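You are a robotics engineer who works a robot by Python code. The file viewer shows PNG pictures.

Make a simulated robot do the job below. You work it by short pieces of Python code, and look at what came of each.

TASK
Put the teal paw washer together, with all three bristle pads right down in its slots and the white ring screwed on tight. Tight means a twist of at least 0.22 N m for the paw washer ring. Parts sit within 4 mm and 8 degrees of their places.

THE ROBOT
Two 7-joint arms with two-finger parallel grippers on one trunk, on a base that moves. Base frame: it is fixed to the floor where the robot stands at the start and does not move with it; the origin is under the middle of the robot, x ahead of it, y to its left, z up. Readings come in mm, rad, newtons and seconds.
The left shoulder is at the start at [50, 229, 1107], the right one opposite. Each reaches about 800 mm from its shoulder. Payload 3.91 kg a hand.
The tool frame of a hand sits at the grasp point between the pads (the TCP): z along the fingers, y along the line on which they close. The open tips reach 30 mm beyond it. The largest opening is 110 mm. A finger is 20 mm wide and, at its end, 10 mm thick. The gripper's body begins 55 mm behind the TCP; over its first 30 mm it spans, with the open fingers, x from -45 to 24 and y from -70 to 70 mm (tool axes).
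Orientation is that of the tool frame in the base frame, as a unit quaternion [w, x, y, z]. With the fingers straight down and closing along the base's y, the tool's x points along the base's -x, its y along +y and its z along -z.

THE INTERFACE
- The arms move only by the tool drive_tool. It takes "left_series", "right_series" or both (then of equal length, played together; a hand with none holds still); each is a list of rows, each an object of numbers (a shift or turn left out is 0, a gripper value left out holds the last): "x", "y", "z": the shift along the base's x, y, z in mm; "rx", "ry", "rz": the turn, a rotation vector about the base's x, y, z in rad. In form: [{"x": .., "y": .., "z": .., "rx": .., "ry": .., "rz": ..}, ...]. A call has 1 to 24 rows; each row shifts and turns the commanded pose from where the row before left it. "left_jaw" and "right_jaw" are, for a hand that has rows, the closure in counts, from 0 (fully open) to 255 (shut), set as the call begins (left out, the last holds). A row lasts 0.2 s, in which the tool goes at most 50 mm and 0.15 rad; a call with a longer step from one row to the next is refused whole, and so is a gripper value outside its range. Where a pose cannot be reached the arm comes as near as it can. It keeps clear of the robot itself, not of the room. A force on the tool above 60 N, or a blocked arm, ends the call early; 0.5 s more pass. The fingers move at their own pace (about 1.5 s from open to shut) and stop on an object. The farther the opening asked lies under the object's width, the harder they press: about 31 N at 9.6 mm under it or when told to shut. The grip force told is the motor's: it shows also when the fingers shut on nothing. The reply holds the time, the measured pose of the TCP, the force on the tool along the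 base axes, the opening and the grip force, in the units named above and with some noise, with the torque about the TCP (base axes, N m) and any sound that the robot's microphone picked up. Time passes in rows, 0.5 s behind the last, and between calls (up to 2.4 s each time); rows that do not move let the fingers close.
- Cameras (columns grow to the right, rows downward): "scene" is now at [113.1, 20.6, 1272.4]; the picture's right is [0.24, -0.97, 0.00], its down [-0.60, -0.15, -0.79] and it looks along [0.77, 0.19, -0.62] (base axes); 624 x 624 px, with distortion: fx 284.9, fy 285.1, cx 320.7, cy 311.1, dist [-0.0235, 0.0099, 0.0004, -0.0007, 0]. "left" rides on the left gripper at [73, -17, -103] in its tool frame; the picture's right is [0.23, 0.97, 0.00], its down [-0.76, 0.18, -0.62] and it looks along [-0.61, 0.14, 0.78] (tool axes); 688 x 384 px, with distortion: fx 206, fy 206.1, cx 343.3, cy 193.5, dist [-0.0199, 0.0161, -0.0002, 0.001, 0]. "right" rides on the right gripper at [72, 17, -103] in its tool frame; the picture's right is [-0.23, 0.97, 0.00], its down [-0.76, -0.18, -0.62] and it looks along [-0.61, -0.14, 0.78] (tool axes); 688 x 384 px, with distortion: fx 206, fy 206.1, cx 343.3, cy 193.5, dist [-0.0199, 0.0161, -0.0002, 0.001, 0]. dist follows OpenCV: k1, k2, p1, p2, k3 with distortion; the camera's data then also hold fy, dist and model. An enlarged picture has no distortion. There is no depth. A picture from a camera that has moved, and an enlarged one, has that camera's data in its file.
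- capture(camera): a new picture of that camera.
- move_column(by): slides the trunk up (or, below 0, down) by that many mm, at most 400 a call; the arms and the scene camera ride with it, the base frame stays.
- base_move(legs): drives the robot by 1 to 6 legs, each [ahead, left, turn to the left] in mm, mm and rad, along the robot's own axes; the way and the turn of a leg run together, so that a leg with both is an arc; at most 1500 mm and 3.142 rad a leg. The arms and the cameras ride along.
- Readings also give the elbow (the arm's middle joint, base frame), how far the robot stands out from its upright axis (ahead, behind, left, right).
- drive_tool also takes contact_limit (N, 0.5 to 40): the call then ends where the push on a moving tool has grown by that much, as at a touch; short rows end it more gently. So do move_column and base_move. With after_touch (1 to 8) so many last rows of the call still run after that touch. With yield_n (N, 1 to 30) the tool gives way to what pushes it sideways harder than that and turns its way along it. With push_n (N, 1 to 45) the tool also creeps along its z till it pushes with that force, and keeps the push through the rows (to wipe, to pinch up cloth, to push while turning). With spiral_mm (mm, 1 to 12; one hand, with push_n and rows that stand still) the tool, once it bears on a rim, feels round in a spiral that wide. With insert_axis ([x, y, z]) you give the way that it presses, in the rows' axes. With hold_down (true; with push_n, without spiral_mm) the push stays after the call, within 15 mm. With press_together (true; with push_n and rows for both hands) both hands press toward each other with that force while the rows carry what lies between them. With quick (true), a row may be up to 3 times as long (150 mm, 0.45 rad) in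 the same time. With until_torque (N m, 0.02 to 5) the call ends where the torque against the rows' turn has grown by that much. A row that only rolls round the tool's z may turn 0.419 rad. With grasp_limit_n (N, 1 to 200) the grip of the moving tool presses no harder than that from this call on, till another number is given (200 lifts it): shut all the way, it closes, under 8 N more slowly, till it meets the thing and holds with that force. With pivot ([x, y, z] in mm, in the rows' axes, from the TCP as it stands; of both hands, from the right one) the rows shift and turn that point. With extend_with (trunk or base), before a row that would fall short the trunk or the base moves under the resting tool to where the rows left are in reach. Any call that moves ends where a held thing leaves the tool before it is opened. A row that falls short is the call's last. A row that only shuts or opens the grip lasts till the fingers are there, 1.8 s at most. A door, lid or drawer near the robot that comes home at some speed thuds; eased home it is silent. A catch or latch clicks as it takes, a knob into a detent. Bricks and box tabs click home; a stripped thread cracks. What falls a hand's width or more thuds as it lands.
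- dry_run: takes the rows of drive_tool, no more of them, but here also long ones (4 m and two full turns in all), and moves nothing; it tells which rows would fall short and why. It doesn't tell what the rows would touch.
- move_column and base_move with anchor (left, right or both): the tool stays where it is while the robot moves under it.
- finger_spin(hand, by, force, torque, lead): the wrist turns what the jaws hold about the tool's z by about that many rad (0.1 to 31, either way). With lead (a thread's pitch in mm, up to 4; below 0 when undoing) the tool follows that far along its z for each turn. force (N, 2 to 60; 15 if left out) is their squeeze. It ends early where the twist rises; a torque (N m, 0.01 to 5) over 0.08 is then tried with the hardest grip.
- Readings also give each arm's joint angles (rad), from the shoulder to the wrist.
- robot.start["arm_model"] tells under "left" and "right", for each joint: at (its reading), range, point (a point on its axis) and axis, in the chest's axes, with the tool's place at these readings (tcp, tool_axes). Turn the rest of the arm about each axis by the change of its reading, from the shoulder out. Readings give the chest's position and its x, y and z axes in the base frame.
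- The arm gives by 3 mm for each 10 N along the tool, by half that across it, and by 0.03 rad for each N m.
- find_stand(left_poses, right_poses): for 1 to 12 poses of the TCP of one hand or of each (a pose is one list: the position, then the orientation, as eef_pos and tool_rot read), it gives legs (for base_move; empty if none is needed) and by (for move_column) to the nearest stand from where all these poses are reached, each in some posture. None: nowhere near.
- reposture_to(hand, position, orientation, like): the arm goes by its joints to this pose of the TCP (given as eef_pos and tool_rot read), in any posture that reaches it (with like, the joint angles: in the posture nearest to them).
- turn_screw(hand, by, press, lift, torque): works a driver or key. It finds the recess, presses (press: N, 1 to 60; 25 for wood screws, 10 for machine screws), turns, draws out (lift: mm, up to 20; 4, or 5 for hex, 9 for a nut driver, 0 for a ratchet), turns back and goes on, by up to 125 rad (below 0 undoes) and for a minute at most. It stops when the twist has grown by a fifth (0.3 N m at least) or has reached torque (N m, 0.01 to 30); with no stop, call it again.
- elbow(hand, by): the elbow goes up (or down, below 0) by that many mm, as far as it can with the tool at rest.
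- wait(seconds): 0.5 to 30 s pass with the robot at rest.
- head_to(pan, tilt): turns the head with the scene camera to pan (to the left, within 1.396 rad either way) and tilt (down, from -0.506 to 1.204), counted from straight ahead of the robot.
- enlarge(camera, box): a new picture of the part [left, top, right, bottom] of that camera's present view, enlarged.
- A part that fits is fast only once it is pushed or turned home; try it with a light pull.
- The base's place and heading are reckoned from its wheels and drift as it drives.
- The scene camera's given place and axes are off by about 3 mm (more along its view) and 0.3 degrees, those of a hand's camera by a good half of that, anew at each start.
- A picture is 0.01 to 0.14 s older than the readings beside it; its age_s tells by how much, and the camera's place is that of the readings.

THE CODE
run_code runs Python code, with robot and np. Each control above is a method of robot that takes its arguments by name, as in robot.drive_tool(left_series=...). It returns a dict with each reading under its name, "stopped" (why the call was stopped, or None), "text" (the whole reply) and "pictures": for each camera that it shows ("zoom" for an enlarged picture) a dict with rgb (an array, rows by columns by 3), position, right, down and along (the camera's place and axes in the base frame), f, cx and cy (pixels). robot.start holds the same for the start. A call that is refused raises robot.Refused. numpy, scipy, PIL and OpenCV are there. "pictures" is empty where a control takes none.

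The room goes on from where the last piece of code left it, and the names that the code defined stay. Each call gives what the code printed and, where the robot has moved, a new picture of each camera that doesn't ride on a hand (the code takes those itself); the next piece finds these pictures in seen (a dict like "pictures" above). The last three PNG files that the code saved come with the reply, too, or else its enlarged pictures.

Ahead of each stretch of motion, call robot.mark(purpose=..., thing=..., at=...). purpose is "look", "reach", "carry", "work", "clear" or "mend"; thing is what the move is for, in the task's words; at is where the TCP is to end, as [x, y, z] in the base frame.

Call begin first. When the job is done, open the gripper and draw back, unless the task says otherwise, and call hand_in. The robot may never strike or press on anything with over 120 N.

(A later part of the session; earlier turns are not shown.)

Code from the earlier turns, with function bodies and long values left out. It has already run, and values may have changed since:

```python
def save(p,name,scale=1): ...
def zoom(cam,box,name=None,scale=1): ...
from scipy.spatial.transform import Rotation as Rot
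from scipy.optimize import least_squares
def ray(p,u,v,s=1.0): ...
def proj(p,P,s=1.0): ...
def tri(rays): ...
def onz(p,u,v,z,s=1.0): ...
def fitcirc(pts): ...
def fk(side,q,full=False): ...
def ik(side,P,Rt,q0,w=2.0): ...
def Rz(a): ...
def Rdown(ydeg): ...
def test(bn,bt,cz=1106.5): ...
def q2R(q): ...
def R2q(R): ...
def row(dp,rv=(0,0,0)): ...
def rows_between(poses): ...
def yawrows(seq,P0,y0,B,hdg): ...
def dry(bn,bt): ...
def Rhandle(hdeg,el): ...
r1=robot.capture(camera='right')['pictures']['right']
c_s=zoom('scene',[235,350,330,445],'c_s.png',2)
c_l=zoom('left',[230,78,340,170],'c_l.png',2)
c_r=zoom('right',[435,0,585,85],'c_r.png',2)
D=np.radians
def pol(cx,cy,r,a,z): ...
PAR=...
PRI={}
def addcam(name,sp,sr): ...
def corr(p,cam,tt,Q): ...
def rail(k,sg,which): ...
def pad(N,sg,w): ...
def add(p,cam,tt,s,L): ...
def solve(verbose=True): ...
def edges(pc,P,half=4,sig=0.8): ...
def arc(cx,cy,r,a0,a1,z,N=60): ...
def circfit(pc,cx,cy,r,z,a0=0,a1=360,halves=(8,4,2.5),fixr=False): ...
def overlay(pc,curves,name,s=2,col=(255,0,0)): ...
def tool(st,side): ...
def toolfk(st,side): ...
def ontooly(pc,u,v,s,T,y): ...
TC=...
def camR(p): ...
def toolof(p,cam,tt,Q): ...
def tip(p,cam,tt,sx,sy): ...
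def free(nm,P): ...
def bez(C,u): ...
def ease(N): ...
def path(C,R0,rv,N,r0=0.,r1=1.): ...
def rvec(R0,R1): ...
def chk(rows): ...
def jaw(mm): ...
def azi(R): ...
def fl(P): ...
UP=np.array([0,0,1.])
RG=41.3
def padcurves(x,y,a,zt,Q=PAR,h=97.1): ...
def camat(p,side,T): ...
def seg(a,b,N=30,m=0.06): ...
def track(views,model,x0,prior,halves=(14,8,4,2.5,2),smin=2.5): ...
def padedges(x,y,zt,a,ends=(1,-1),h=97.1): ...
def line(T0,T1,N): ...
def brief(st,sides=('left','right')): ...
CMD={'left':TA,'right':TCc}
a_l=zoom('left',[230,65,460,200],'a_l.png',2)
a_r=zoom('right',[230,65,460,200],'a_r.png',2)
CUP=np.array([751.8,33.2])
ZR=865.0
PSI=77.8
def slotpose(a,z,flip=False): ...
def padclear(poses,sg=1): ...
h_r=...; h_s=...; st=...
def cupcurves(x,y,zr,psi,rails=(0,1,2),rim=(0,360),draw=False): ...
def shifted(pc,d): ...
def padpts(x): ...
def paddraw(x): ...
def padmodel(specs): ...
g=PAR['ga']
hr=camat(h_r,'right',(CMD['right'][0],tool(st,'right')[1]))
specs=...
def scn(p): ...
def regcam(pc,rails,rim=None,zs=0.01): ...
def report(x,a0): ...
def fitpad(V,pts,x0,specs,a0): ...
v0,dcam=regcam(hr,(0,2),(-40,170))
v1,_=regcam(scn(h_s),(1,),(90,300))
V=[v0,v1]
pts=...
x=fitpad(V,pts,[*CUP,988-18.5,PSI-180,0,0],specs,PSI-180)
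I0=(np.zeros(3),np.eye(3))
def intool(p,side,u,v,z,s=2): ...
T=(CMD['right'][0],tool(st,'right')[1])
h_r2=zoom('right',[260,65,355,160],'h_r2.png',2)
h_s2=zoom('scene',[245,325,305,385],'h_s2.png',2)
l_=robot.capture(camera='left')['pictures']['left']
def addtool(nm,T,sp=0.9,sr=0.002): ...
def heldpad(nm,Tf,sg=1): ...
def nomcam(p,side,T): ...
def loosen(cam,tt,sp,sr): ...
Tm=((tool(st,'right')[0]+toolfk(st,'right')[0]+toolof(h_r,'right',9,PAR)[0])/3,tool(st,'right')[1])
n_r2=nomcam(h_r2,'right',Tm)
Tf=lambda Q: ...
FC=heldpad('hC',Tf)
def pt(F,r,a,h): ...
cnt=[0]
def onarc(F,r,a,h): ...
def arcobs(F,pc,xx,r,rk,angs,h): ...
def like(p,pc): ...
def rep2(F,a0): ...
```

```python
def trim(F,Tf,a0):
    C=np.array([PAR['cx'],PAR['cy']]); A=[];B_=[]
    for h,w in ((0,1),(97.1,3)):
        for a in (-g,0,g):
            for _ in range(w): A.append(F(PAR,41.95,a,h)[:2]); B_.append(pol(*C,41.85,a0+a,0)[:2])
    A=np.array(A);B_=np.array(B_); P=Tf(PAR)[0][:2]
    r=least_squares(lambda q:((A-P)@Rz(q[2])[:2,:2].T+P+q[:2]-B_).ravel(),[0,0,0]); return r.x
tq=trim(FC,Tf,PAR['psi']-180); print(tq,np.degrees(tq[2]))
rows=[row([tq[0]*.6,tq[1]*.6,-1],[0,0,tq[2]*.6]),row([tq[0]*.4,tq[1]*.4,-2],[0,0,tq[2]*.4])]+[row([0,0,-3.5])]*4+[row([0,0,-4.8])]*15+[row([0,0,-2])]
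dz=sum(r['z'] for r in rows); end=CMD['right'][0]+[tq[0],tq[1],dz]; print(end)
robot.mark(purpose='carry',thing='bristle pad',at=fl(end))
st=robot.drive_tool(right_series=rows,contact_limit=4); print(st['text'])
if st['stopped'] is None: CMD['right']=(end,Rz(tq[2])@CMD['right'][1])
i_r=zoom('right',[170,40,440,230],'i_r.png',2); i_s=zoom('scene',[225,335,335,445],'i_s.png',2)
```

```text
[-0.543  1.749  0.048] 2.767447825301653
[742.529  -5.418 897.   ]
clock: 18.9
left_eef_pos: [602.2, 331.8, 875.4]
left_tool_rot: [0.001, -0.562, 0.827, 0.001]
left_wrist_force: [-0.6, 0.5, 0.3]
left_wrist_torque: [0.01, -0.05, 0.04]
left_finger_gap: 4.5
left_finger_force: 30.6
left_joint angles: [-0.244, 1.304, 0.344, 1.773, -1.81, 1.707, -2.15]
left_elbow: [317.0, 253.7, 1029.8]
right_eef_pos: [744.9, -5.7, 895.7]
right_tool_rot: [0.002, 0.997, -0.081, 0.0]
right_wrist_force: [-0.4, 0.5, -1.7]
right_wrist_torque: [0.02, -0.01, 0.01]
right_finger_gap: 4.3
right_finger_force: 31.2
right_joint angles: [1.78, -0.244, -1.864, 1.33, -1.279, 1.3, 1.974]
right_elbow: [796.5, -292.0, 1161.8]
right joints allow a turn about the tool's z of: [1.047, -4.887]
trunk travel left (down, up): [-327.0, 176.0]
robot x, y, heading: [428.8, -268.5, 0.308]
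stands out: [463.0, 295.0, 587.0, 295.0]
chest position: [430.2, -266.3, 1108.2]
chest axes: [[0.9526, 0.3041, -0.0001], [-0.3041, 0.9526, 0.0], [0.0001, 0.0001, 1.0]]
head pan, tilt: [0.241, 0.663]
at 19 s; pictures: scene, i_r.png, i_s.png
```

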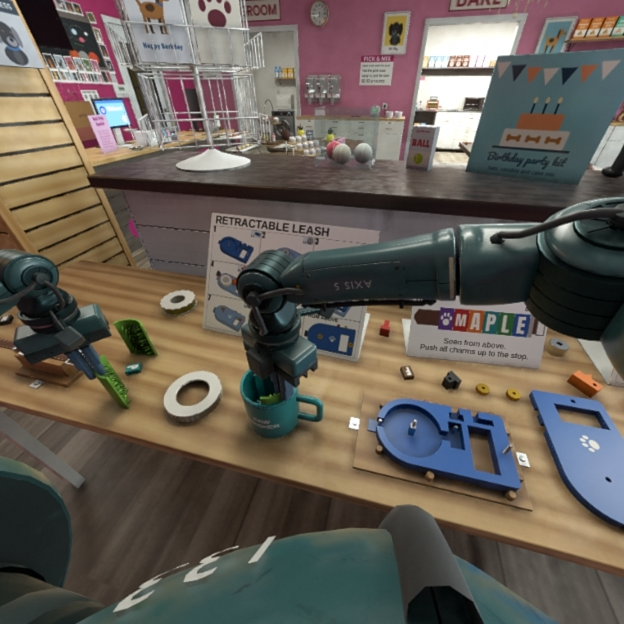

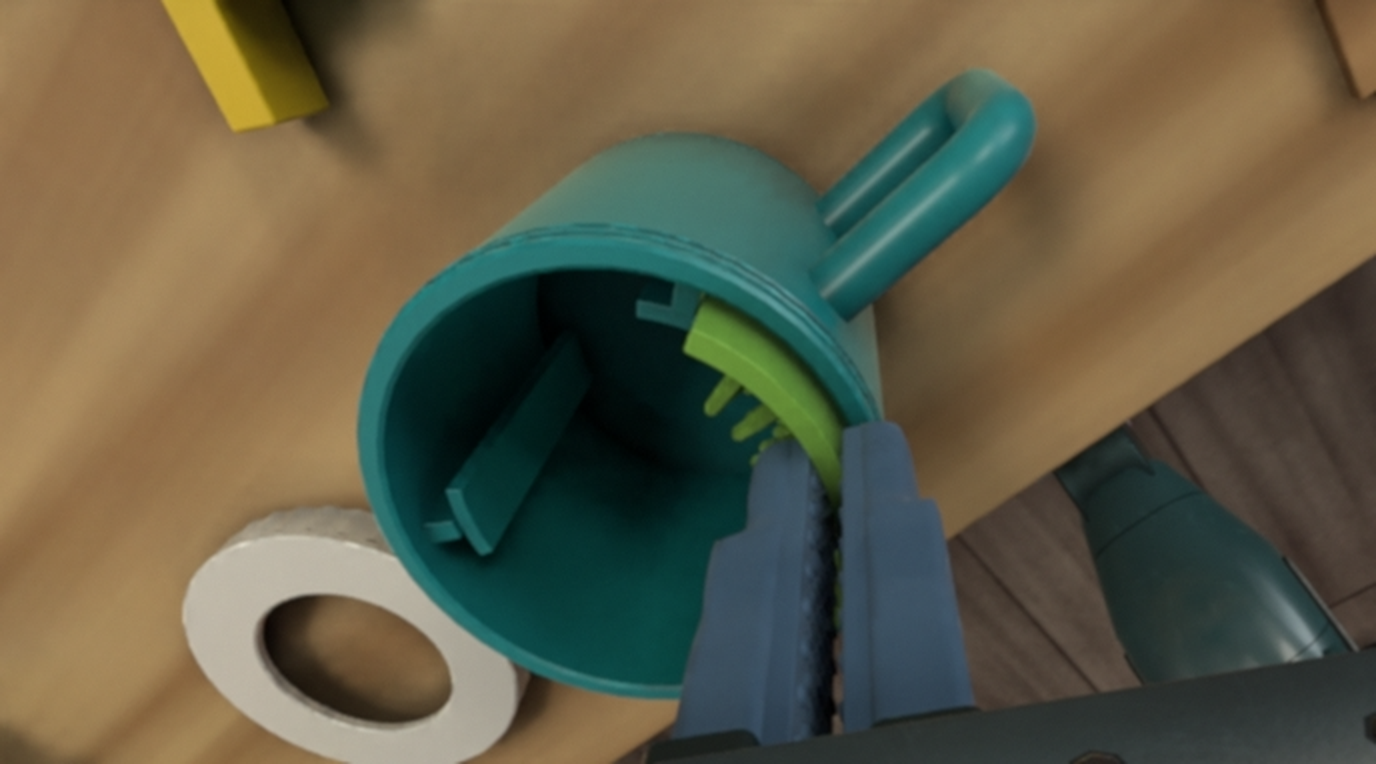

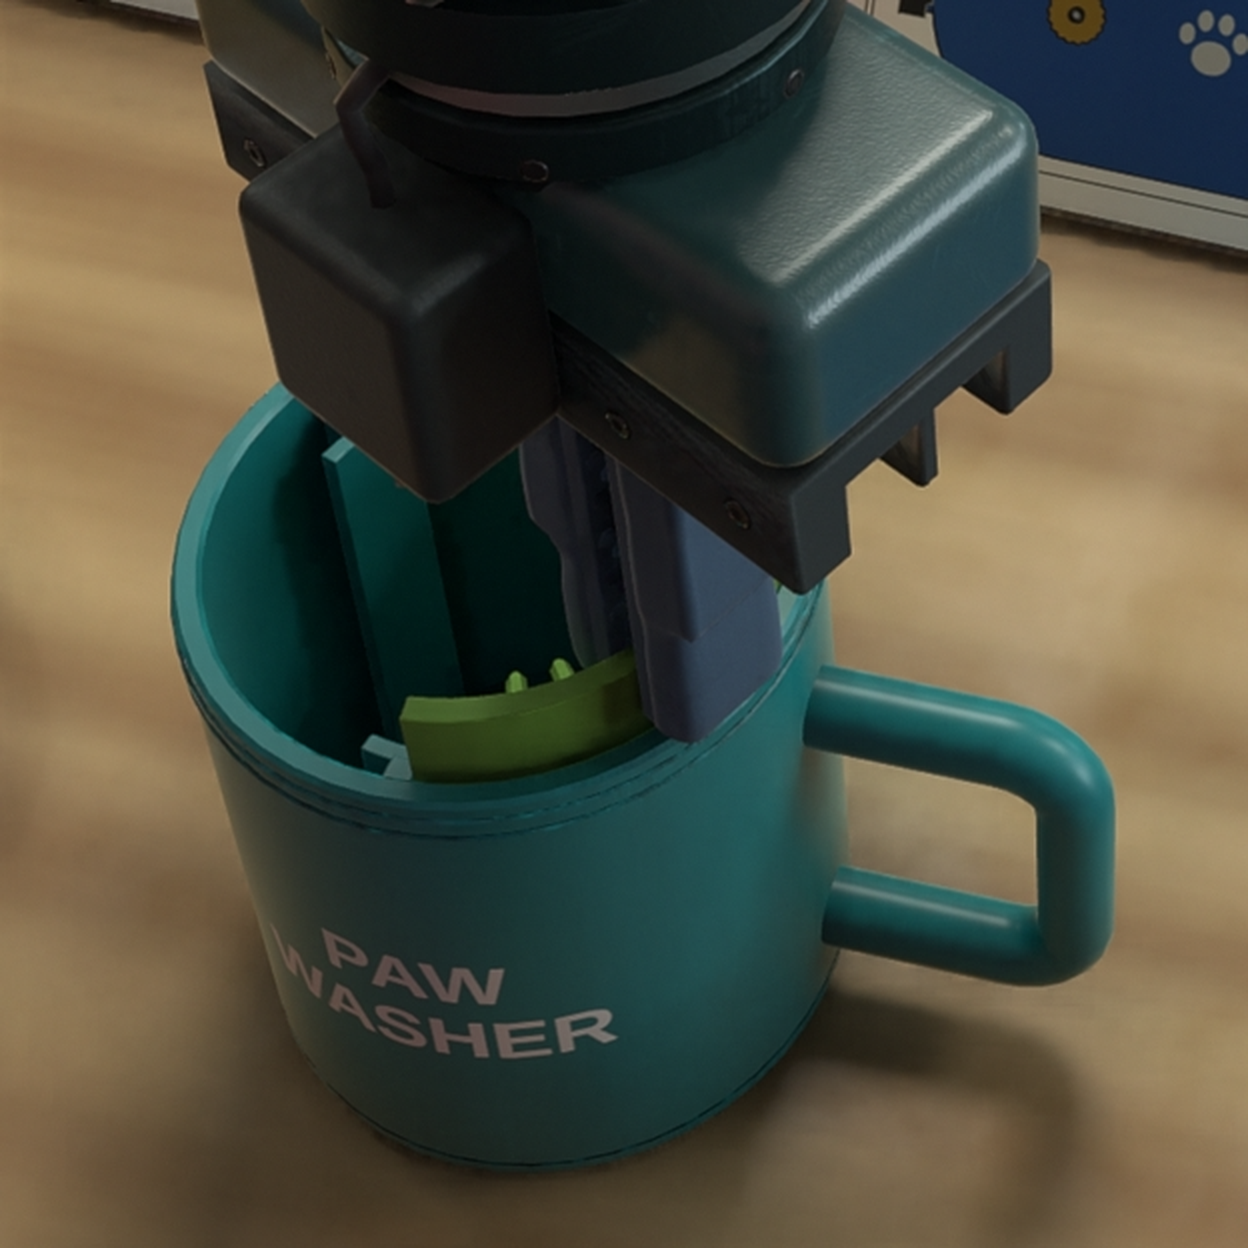

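```python
robot.mark(purpose='clear',thing='bristle pad',at=fl(CMD['right'][0]))
st=robot.drive_tool(right_series=[row([0,0,0])],right_jaw=jaw(16)); brief(st,('right',)); print(st['text'][-200:])
i_r=zoom('right',[200,60,420,200],'i_r.png',2); i_s=zoom('scene',[225,335,335,445],'i_s.png',2)
```

```text
stopped: None {}
right [745.   -5.6 895.8] az -99.3 z [-0.    -0.004 -1.   ] F [0.2, -0.2, -0.5] T [0.01, -0.02, -0.01] gap 16.3 0.0
8.5, 0.308]
stands out: [463.0, 295.0, 587.0, 295.0]
chest position: [430.1, -266.3, 1108.2]
chest axes: [[0.9526, 0.3041, 0.0], [-0.3041, 0.9526, 0.0], [0.0, 0.0, 1.0]]
head pan, tilt: [0.241, 0.663]
at 20 s; pictures: scene, i_r.png, i_s.png
```

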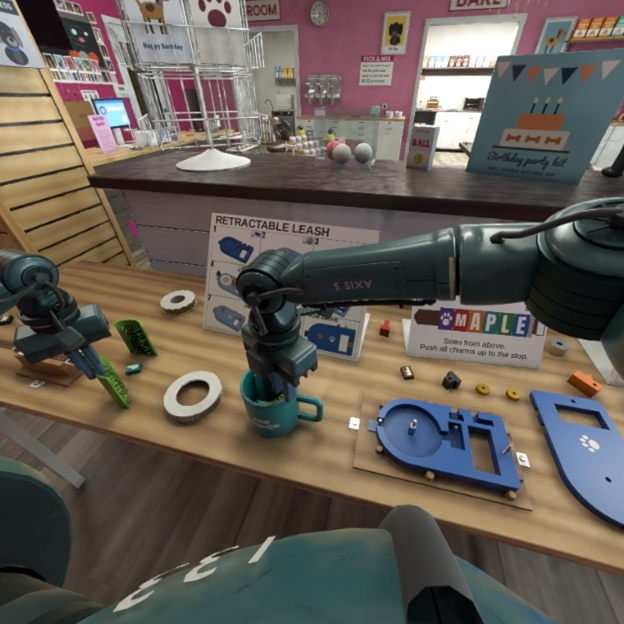

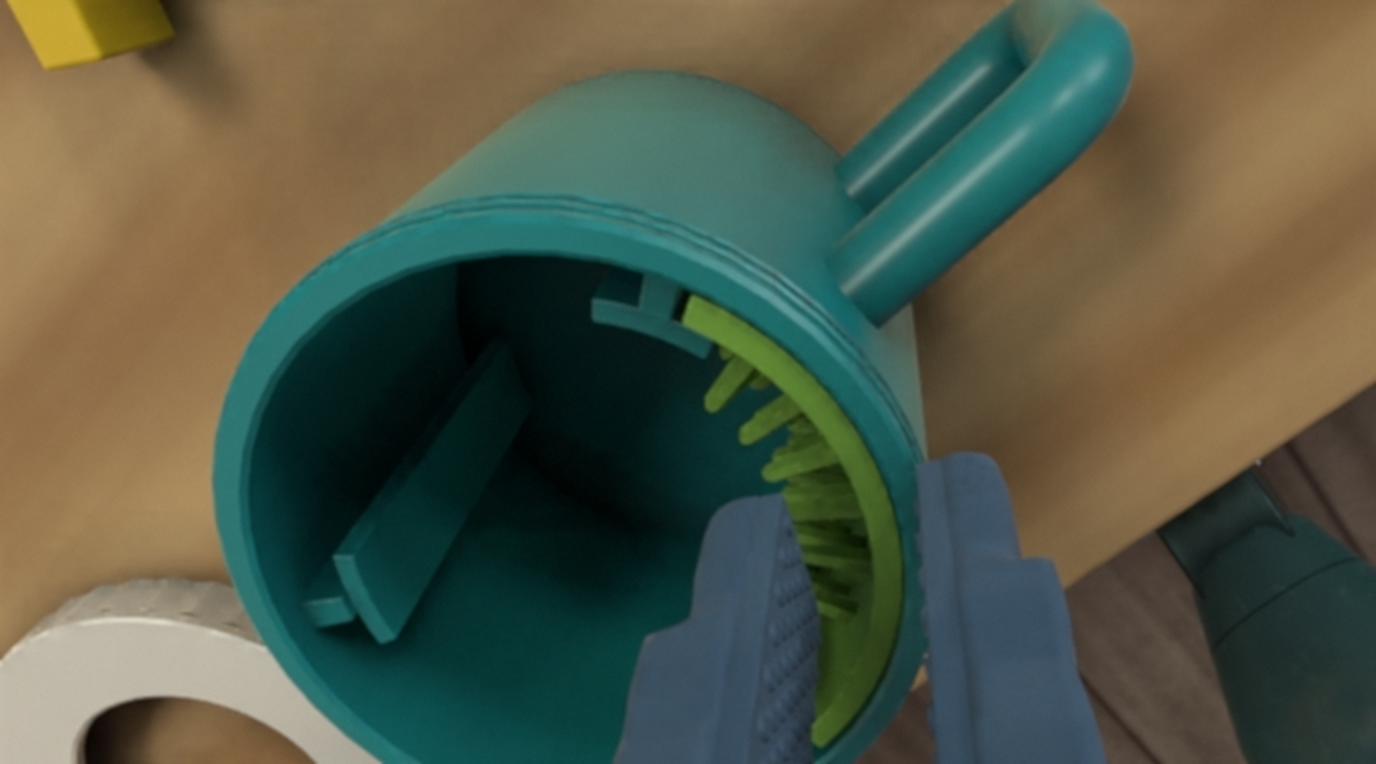

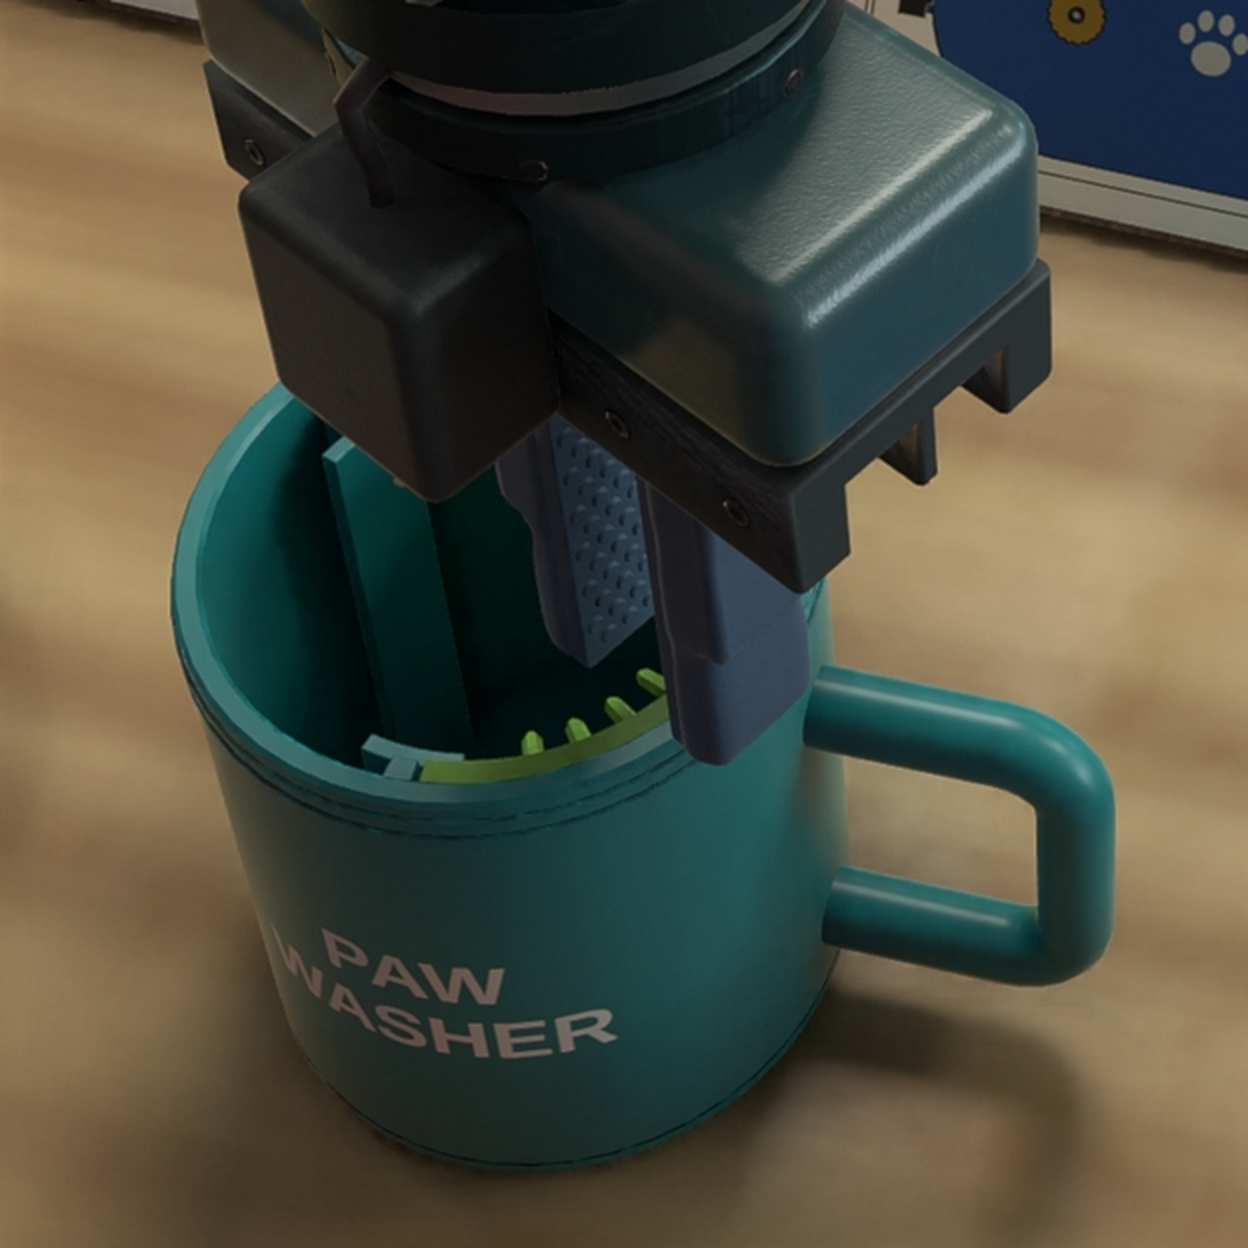

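```python
def Tmean(st,side,p): return ((tool(st,side)[0]+toolfk(st,side)[0]+toolof(p,side,999,PAR)[0])/3,tool(st,side)[1])
n_i=nomcam(i_r,'right',Tmean(st,'right',i_r))
for k,v in dict(Sx=751.7,Sy=33.3,Sa=-102.2,Sz=862,zfl=765).items(): PAR[k]=v
FS=lambda Q,r,a,h: pol(Q['Sx'],Q['Sy'],r,Q['Sa']+a,Q['Sz']-h)
flo=lambda k,sg:(lambda Q:pol(Q['cx'],Q['cy'],Q['r1'],Q['psi']+120*k+sg*Q['al'],Q['zfl']))
add(n_i,'right',4,2,[(rail(0,-1,'i'),354,555),(rail(0,-1,'o'),334,555),(rail(0,1,'i'),397,638),(rail(0,1,'o'),382,645),(rail(0,-1,'w'),303,603),(rail(0,1,'w'),318,628),(rail(-1,1,'i'),592,321),(rail(-1,1,'o'),591,298),(rail(-1,-1,'i'),705,358),
  (pt(FS,'Rp',1,0),690,295),(pt(FS,'rp',1,0),681,323),(pt(FS,'Rp',-1,0),822,747)])
loosen('right',4,0.9,0.002)
add(i_s,'scene',4,2,[(rail(0,1,'o'),322,453),(rail(0,1,'i'),335,463),(rail(1,-1,'i'),372,735),(rail(1,-1,'o'),363,750),(rail(1,1,'i'),464,755),(pt(FS,'rp',-1,0),427,762),(onarc(FS,'rp',-30,0),560,749)])
add(c_l,'left',1,2,[(flo(-1,1),735,372),(flo(-1,-1),703,314)])
solve()
Q=PAR
cs=corr(c_s,'scene',1,Q); cl=corr(c_l,'left',1,Q); cr=corr(c_r,'right',1,Q); ci=corr(n_i,'right',4,Q)
# handle: axes of top bar, upright bar, bottom bar from silhouettes
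def ld(o,d,a,b): c=np.cross(d,b); return abs((a-o)@c)/np.linalg.norm(c)
sil=[('t',cs,900,590),('t',cs,1030,616),('t',cs,860,680),('t',cs,1010,711),('v',cs,1163,760),('v',cs,1161,860),('v',cs,1072,770),('v',cs,1073,840),('b',cs,900,818),('b',cs,1040,848),('b',cs,880,908),('b',cs,1020,938),
     ('t',cl,480,301),('t',cl,460,368),('t',cl,400,356),('b',cl,520,204),('b',cl,490,261),('t',cr,300,358),('t',cr,300,452)]
def hres(q):
    a,zt_,zb,ro,rb=q; hv=pol(0,0,1,a,0); r=[]
    for k,pc,u,v in sil:
        o,d=ray(pc,u,v,2)
        r.append((ld(o,d,np.r_[CUP,0]+hv*ro,UP) if k=='v' else ld(o,d,np.r_[CUP,zt_ if k=='t' else zb],hv))-rb)
    return r
r=least_squares(hres,[-72,838,785,92,6.5]); HND=r.x; print('handle',HND,np.round(r.fun,1))
j_s=zoom('scene',[340,370,540,520],'j_s.png',2)
```

```text
zt=761.2±0.85, cx=751.7±0.38, cy=33.38±0.38, psi=77.83±0.072, zr=857.1±0.67, r1=35.5±0.074, r2=38.18±0.079, al=11.81±0.045, be=2.76±0.1, ri=45.39±0.13, Rp=43.85±0.087, rp=40.02±0.086, ga=54.89±0.17, hp=97.18±0.22, Ax=642.2±0.59, Ay=316.6±0.82, Aa=157.9±0.11, Bx=690.1±0.6, By=396.5±0.96, Ba=24.63±0.16, Cx=864.8±0.54, Cy=-33.84±0.43, Ca=10.6±0.14, scene0=-2.484±0.57, scene1=2.064±0.64, scene2=3.518±0.85, scene3=-0.001632±0.00089, scene4=0.0004326±0.001, scene5=0.001716±0.00088, left0=0.4177±0.2, left1=-0.8631±0.31, left2=0.3096±0.46, left3=-0.0001347±0.0011, left4=0.001337±0.0011, left5=-0.002815±0.00087, right0=0.1061±0.2, right1=0.3196±0.32, right2=-0.1423±0.45, right3=-0.001674±0.0013, right4=-0.0001338±0.0011, right5=-0.0001837±0.00088, ox=-2.715±0.91, oy=6.164±1.2, oth=-0.001933±0.0013, fw=9.453±0.056, fg=55.35±0.13, fh=29.27±0.4, hCdx=-1.547±0.093, hCdy=-0.1274±0.16, hCdz=20.3±0.45, hCyaw=-2.454±0.16, hCrx=-0.1425±0.086, hCry=-0.1058±0.09, Sx=751.4±0.4, Sy=32.94±0.41, Sa=-101.3±0.18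, Sz=862.4±0.71, zfl=766.7±1.1
[2.46, 1.37, 2.4, 1.2, 1.21, 1.05, 0.75, 1.04, 1.1, 0.88, 1.42, 0.75, 1.03, 0.61, 1.44, 1.35, 1.41, 1.44, 0.49, 0.69, 1.83, 0.88, 1.82]
handle [-72.542 835.423 779.569  91.443   6.345] [-0.3 -0.   0.1 -0.2 -0.1 -0.2 -0.1 -0.1 -0.1  0.1 -0.1 -0.4 -0.  -0.1  0.2  0.2 -0.4  0.6  0.8]
at 20 s; pictures: j_s.png
```

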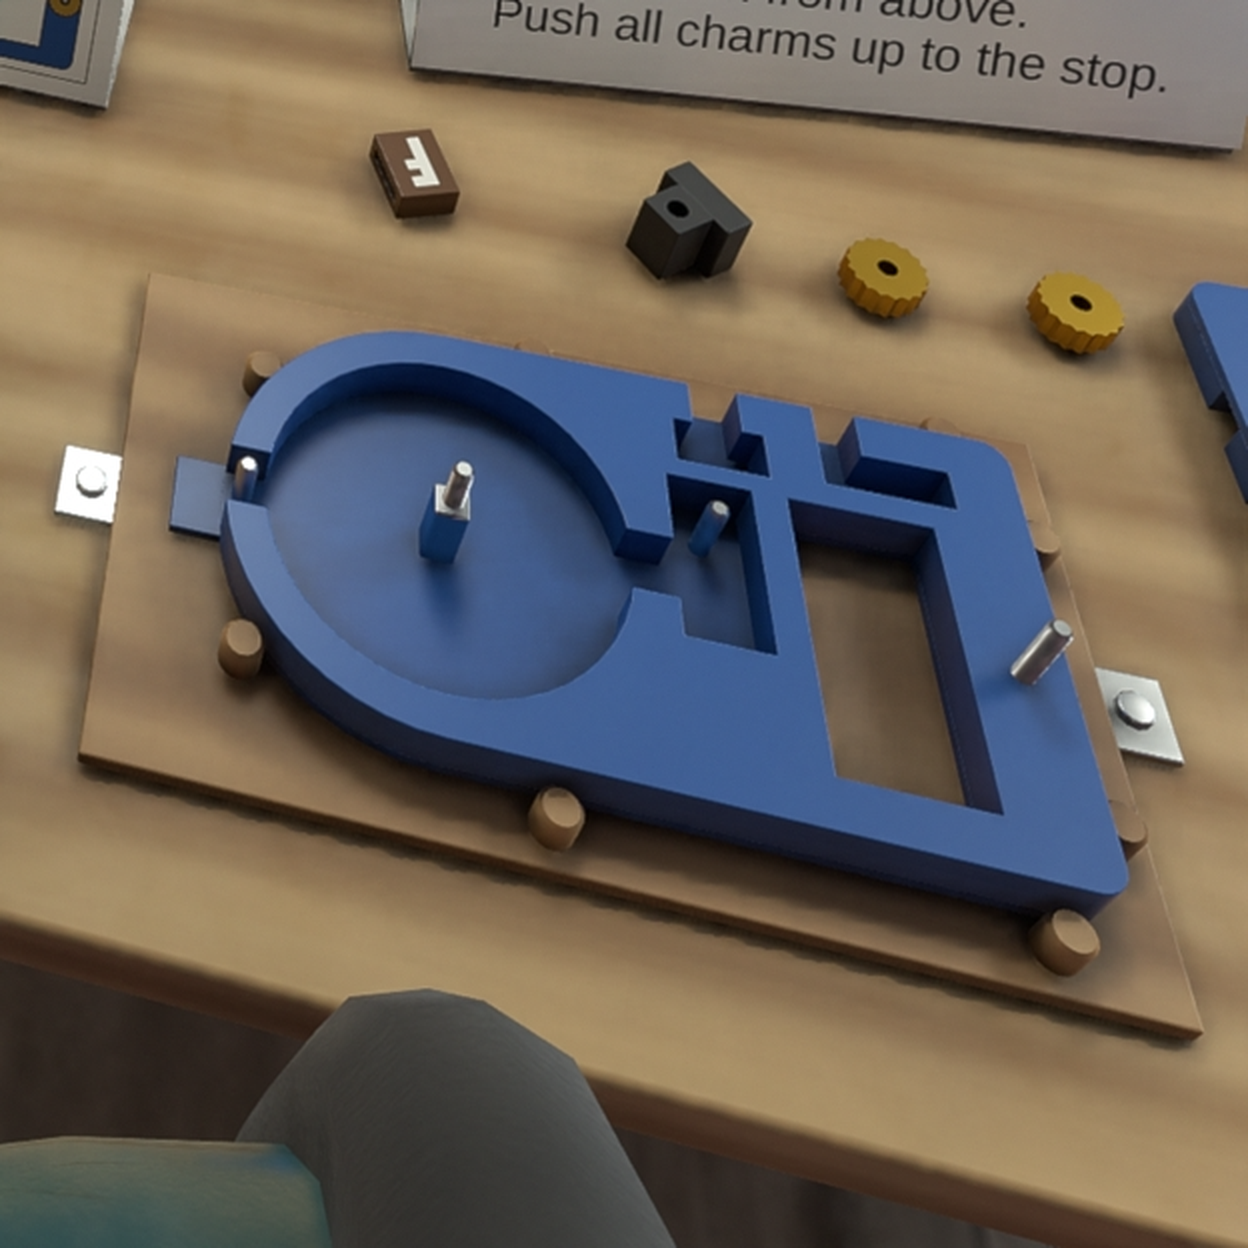

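```python
js=corr(j_s,'scene',4,Q); r1c=corr(r1,'right',1,Q)
PINS=[]
for a,b in [((462,468),(698,168)),((247,463),(758,151)),((718,509),(628,205)),((1061,628),(541,199))]:
    P,e=tri([ray(js,*a,2),ray(r1c,*b,2)]); PINS.append(P); print('pin',P,round(np.hypot(*(P[:2]-CUP)),1),e)
def trap(N,n0=0,n1=None,ramp=3):
    n1=N if n1 is None else n1; v=np.array([max(0,min(1,(i-n0+0.7)/ramp,(n1-i-0.3)/ramp)) if n0<=i<n1 else 0 for i in range(N)]); return np.r_[0,np.cumsum(v)]/v.sum()
def withrot(pp,R0,rv,fr): return [(p,Rot.from_rotvec(np.array(rv)*f).as_matrix()@R0) for (p,_),f in zip(pp,fr)]
def box(x,y,z,k=5): return np.array([[a,b,c] for a in np.linspace(*x,k) for b in np.linspace(*y,k) for c in np.linspace(*z,k)])
def handpts(side,gap):
    cy=TC[side][0][1]
    return np.vstack([box((-10,10),(gap/2,gap/2+10),(-55,30)),box((-10,10),(-gap/2-10,-gap/2),(-55,30)),box((-24,24),(-66,66),(-105,-55),7),box((-46,-24),(-18,18),(-105,-65)),box((-36,36),(-36,36),(-230,-105)),box((60,100),(cy-22,cy+22),(-130,-88))])
def envd(P):
    d=np.hypot(np.maximum(np.hypot(*(P[:,:2]-CUP).T)-50.5,0),np.maximum(P[:,2]-ZR,0))
    hv=pol(0,0,1,HND[0],0); q=P-np.r_[CUP,0]; a=q@hv; b=q@np.cross(UP,hv)
    d=np.minimum(d,np.sqrt((a-np.clip(a,50,HND[3]))**2+b**2+np.maximum(P[:,2]-HND[1],0)**2)-6.4)
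    for pn in PINS: d=np.minimum(d,np.hypot(np.maximum(np.hypot(*(P[:,:2]-pn[:2]).T)-12,0),np.maximum(P[:,2]-pn[2],0)))
    return min(d.min(),(P[:,2]-790).min())
def world(T,pts): return T[0]+pts@T[1].T
from scipy.spatial import cKDTree
RH,hv=Rhandle(HND[0],19); TH=(np.r_[CUP,830.5]+hv*64-30*RH[:,2],RH); print(TH[0])
N=24; P0,R0=CMD['right']
pr_=withrot(path([P0,P0+UP*25+hv*20,TH[0]-RH[:,2]*60+UP*35,TH[0]-RH[:,2]*30,TH[0]],R0,[0,0,0],N),R0,rvec(R0,RH),trap(N,1,20))
print([round(envd(world(T,handpts('right',40))),0) for T in pr_])
P0,R0=CMD['left']; HA=slotpose(PSI+60,988); HA=(HA[0],Rz(D(1.3))@HA[1])
pl_=path([P0,P0+UP*110,HA[0]+[-40,110,40],HA[0]+UP*35,HA[0]],R0,rvec(R0,HA[1]),N,0.1,0.95)
Lr,Rr=rows_between(pl_),rows_between(pr_); print(chk(Lr),chk(Rr),padclear(pl_))
print([round(cKDTree(world(a,handpts('left',5))).query(world(b,handpts('right',40)))[0].min()) for a,b in zip(pl_,pr_)])
print('orbit',[round(cKDTree(world(TH,handpts('right',12))).query(world((pol(*CUP,44,a,885),Rdown(a)),handpts('left',24)))[0].min()) for a in range(-200,20,15)])
print(robot.dry_run(left_series=Lr,right_series=Rr)['text'])
```

```text
pin [ 843.148 -207.595  819.187] 257.5 [0.8, 0.8]
pin [ 829.034 -152.572  794.129] 201.2 [0.59, 0.59]
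pin [ 886.701 -273.952  793.902] 335.5 [0.3, 0.3]
pin [ 881.478 -353.484  816.736] 407.8 [0.17, 0.17]
[779.51  -54.911 840.267]
[np.float64(2.0), np.float64(3.0), np.float64(5.0), np.float64(8.0), np.float64(11.0), np.float64(13.0), np.float64(15.0), np.float64(16.0), np.float64(16.0), np.float64(16.0), np.float64(16.0), np.float64(18.0), np.float64(20.0), np.float64(19.0), np.float64(18.0), np.float64(17.0), np.float64(15.0), np.float64(14.0), np.float64(13.0), np.float64(13.0), np.float64(14.0), np.float64(14.0), np.float64(14.0), np.float64(14.0), np.float64(13.0)]
(np.float64(21.8), np.float64(0.023)) (np.float64(8.4), np.float64(0.138)) 7.399999999999977
[206, 207, 208, 208, 210, 214, 218, 223, 227, 226, 225, 225, 227, 230, 233, 228, 218, 207, 197, 186, 173, 160, 149, 140, 136]
orbit [68, 62, 47, 42, 33, 33, 21, 15, 15, 15, 15, 21, 33, 43, 50]
every row is in reach
at 20 s; pictures: scene
```

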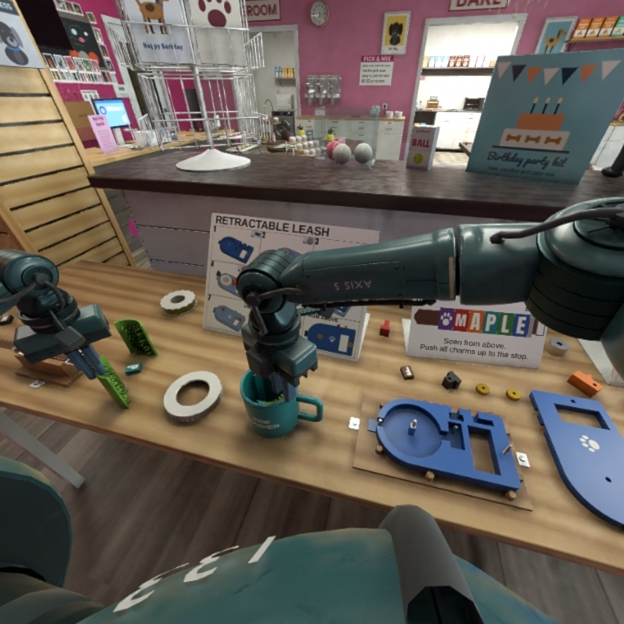

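```python
robot.mark(purpose='carry',thing='bristle pad',at=fl(HA[0]))
st=robot.drive_tool(left_series=Lr,right_series=Rr,right_jaw=jaw(36)); print(st['text'])
CMD={'left':HA,'right':TH}
print(tool(st,'right')[0]-TH[0],rvec(TH[1],tool(st,'right')[1]))
k_r=zoom('right',[200,60,480,260],'k_r.png',2); h_l=zoom('left',[240,65,420,180],'h_l.png',2)
```

```text
clock: 24.9
left_eef_pos: [720.6, 61.9, 987.1]
left_tool_rot: [-0.002, -0.417, 0.909, 0.0]
left_wrist_force: [0.2, 0.6, 0.1]
left_wrist_torque: [-0.01, 0.0, -0.01]
left_finger_gap: 4.5
left_finger_force: 31.3
left_joint angles: [-0.614, 2.377, 0.653, 2.107, -1.058, 1.162, -1.669]
left_elbow: [485.7, 206.5, 1285.8]
right_eef_pos: [781.1, -55.4, 837.9]
right_tool_rot: [-0.468, 0.481, 0.656, 0.344]
right_wrist_force: [0.1, 0.1, -0.3]
right_wrist_torque: [0.02, 0.02, -0.03]
right_finger_gap: 35.0
right_finger_force: 0.2
right_joint angles: [1.408, 0.421, -2.047, 1.717, -2.576, -0.229, 0.682]
right_elbow: [853.7, -485.6, 1053.2]
left joints allow a turn about the tool's z of: [1.396, -4.712]
right joints allow a turn about the tool's z of: [2.793, -3.84]
trunk travel left (down, up): [-327.0, 176.0]
robot x, y, heading: [428.8, -268.5, 0.308]
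stands out: [455.0, 295.0, 507.0, 407.0]
chest position: [430.1, -266.3, 1108.4]
chest axes: [[0.9526, 0.3041, 0.0], [-0.3041, 0.9526, 0.0], [0.0, 0.0, 1.0]]
head pan, tilt: [0.241, 0.663]
[ 1.59  -0.489 -2.367] [ 0.001 -0.001 -0.   ]
at 25 s; pictures: scene, k_r.png, h_l.png
```

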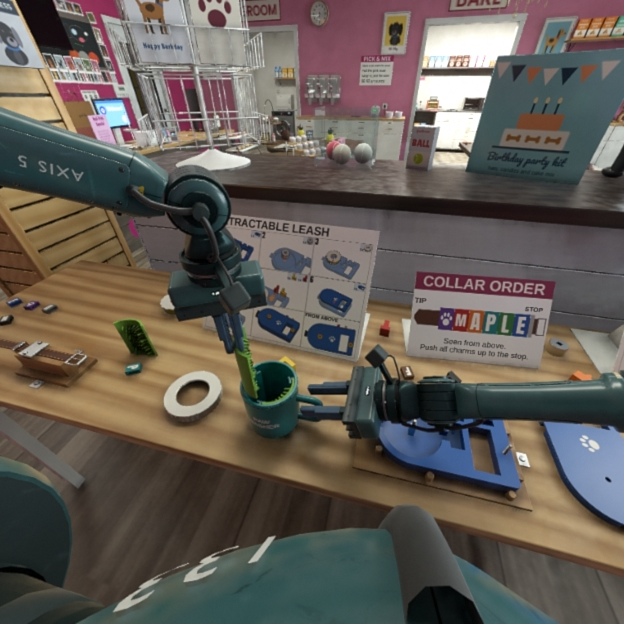

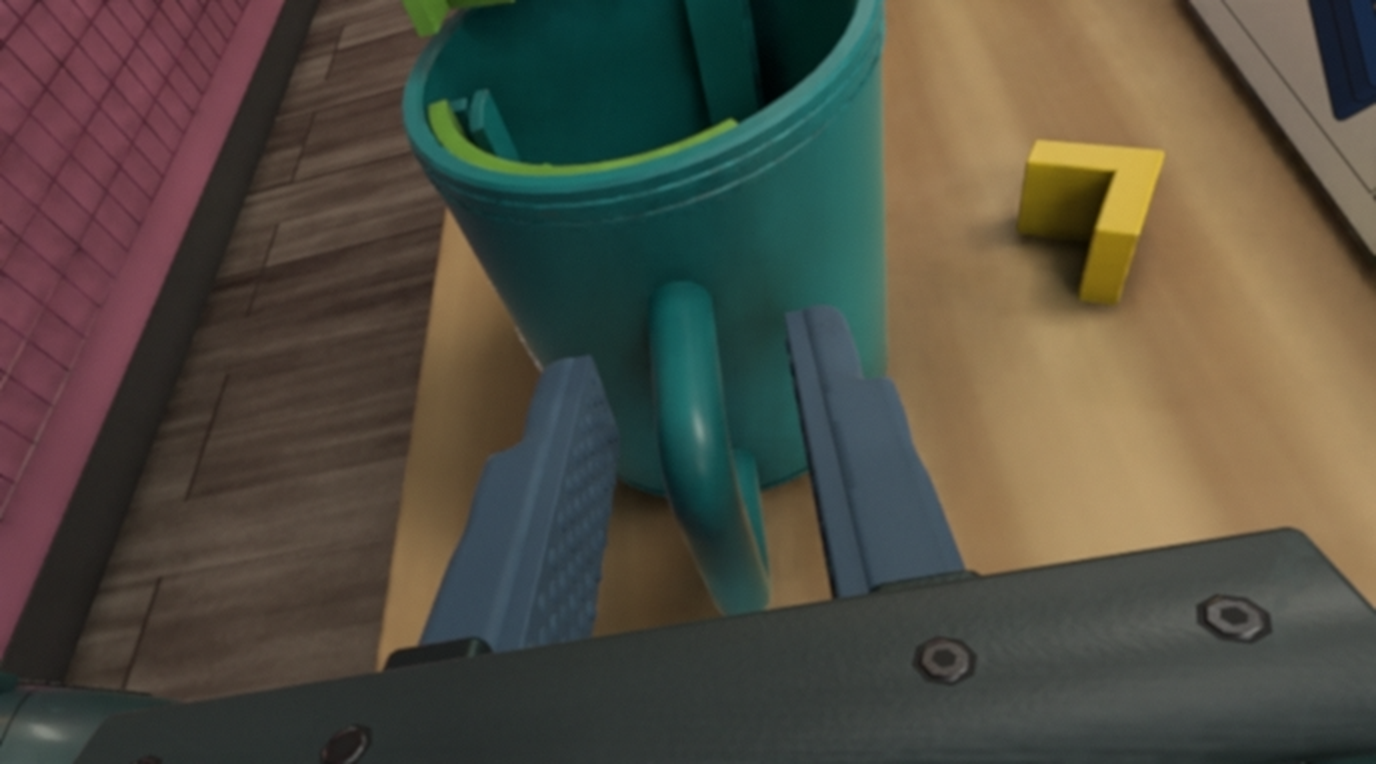

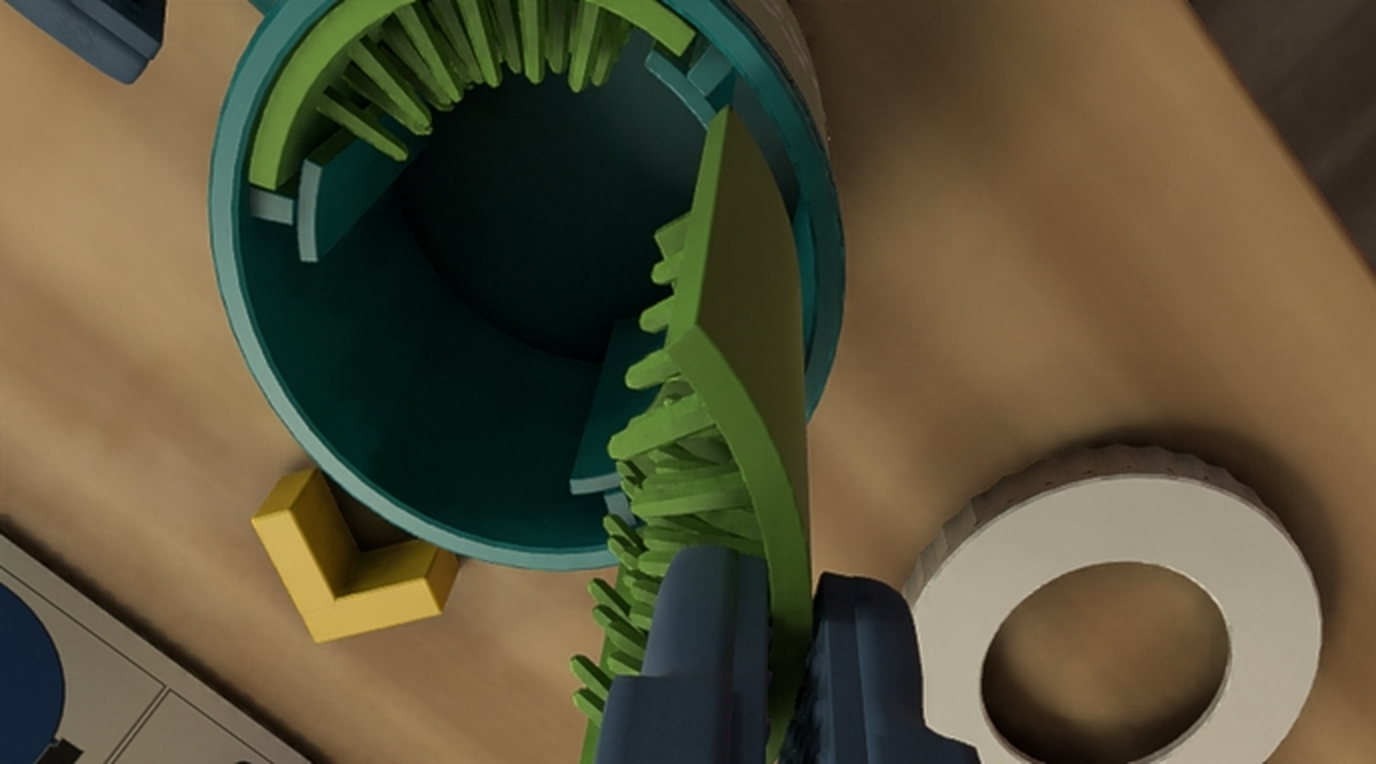

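```python
Tm=Tmean(st,'right',k_r); pc=camat(k_r,'right',Tm); print(Tm[0]-TH[0])
ys=[]
for a,b in [((651,340),(718,340)),((657,420),(728,420))]:
    P=onz(pc,(a[0]+b[0])/2,a[1],HND[1],2); q=Tm[1].T@(P-Tm[0]); print(q); ys.append(q[1])
dy=float(np.mean(ys)); d=Tm[1][:,1]*dy+UP*1.0; print(d)
robot.mark(purpose='reach',thing='paw washer handle',at=fl(TH[0]+d))
st=robot.drive_tool(right_series=[row(d),row([0,0,0]),row([0,0,0])],right_jaw=255); brief(st); CMD['right']=(TH[0]+d,TH[1])
h_l=zoom('left',[245,50,415,160],'h_l.png',2); h_s=zoom('scene',[215,315,315,415],'h_s.png',2); k_r=zoom('right',[220,0,420,115],'k_r.png',2)
```

```text
[ 1.68  -1.002 -1.039]
[ 7.144 -1.016 32.53 ]
[ 0.778 -0.81  13.984]
[-0.871 -0.274  0.999]
stopped: None {}
left [720.5  62.  987.3] az 139.3 z [-0.004 -0.002 -1.   ] F [-0.2, -0.6, -0.2] T [0.04, -0.01, 0.04] gap 4.5 31.2
right [779.3 -56.7 840.6] az 17.5 z [-0.283  0.902 -0.325] F [-0.9, 0.6, -0.6] T [0.03, 0.02, -0.02] gap 11.9 31.0
at 26 s; pictures: scene, h_l.png, h_s.png, k_r.png
```

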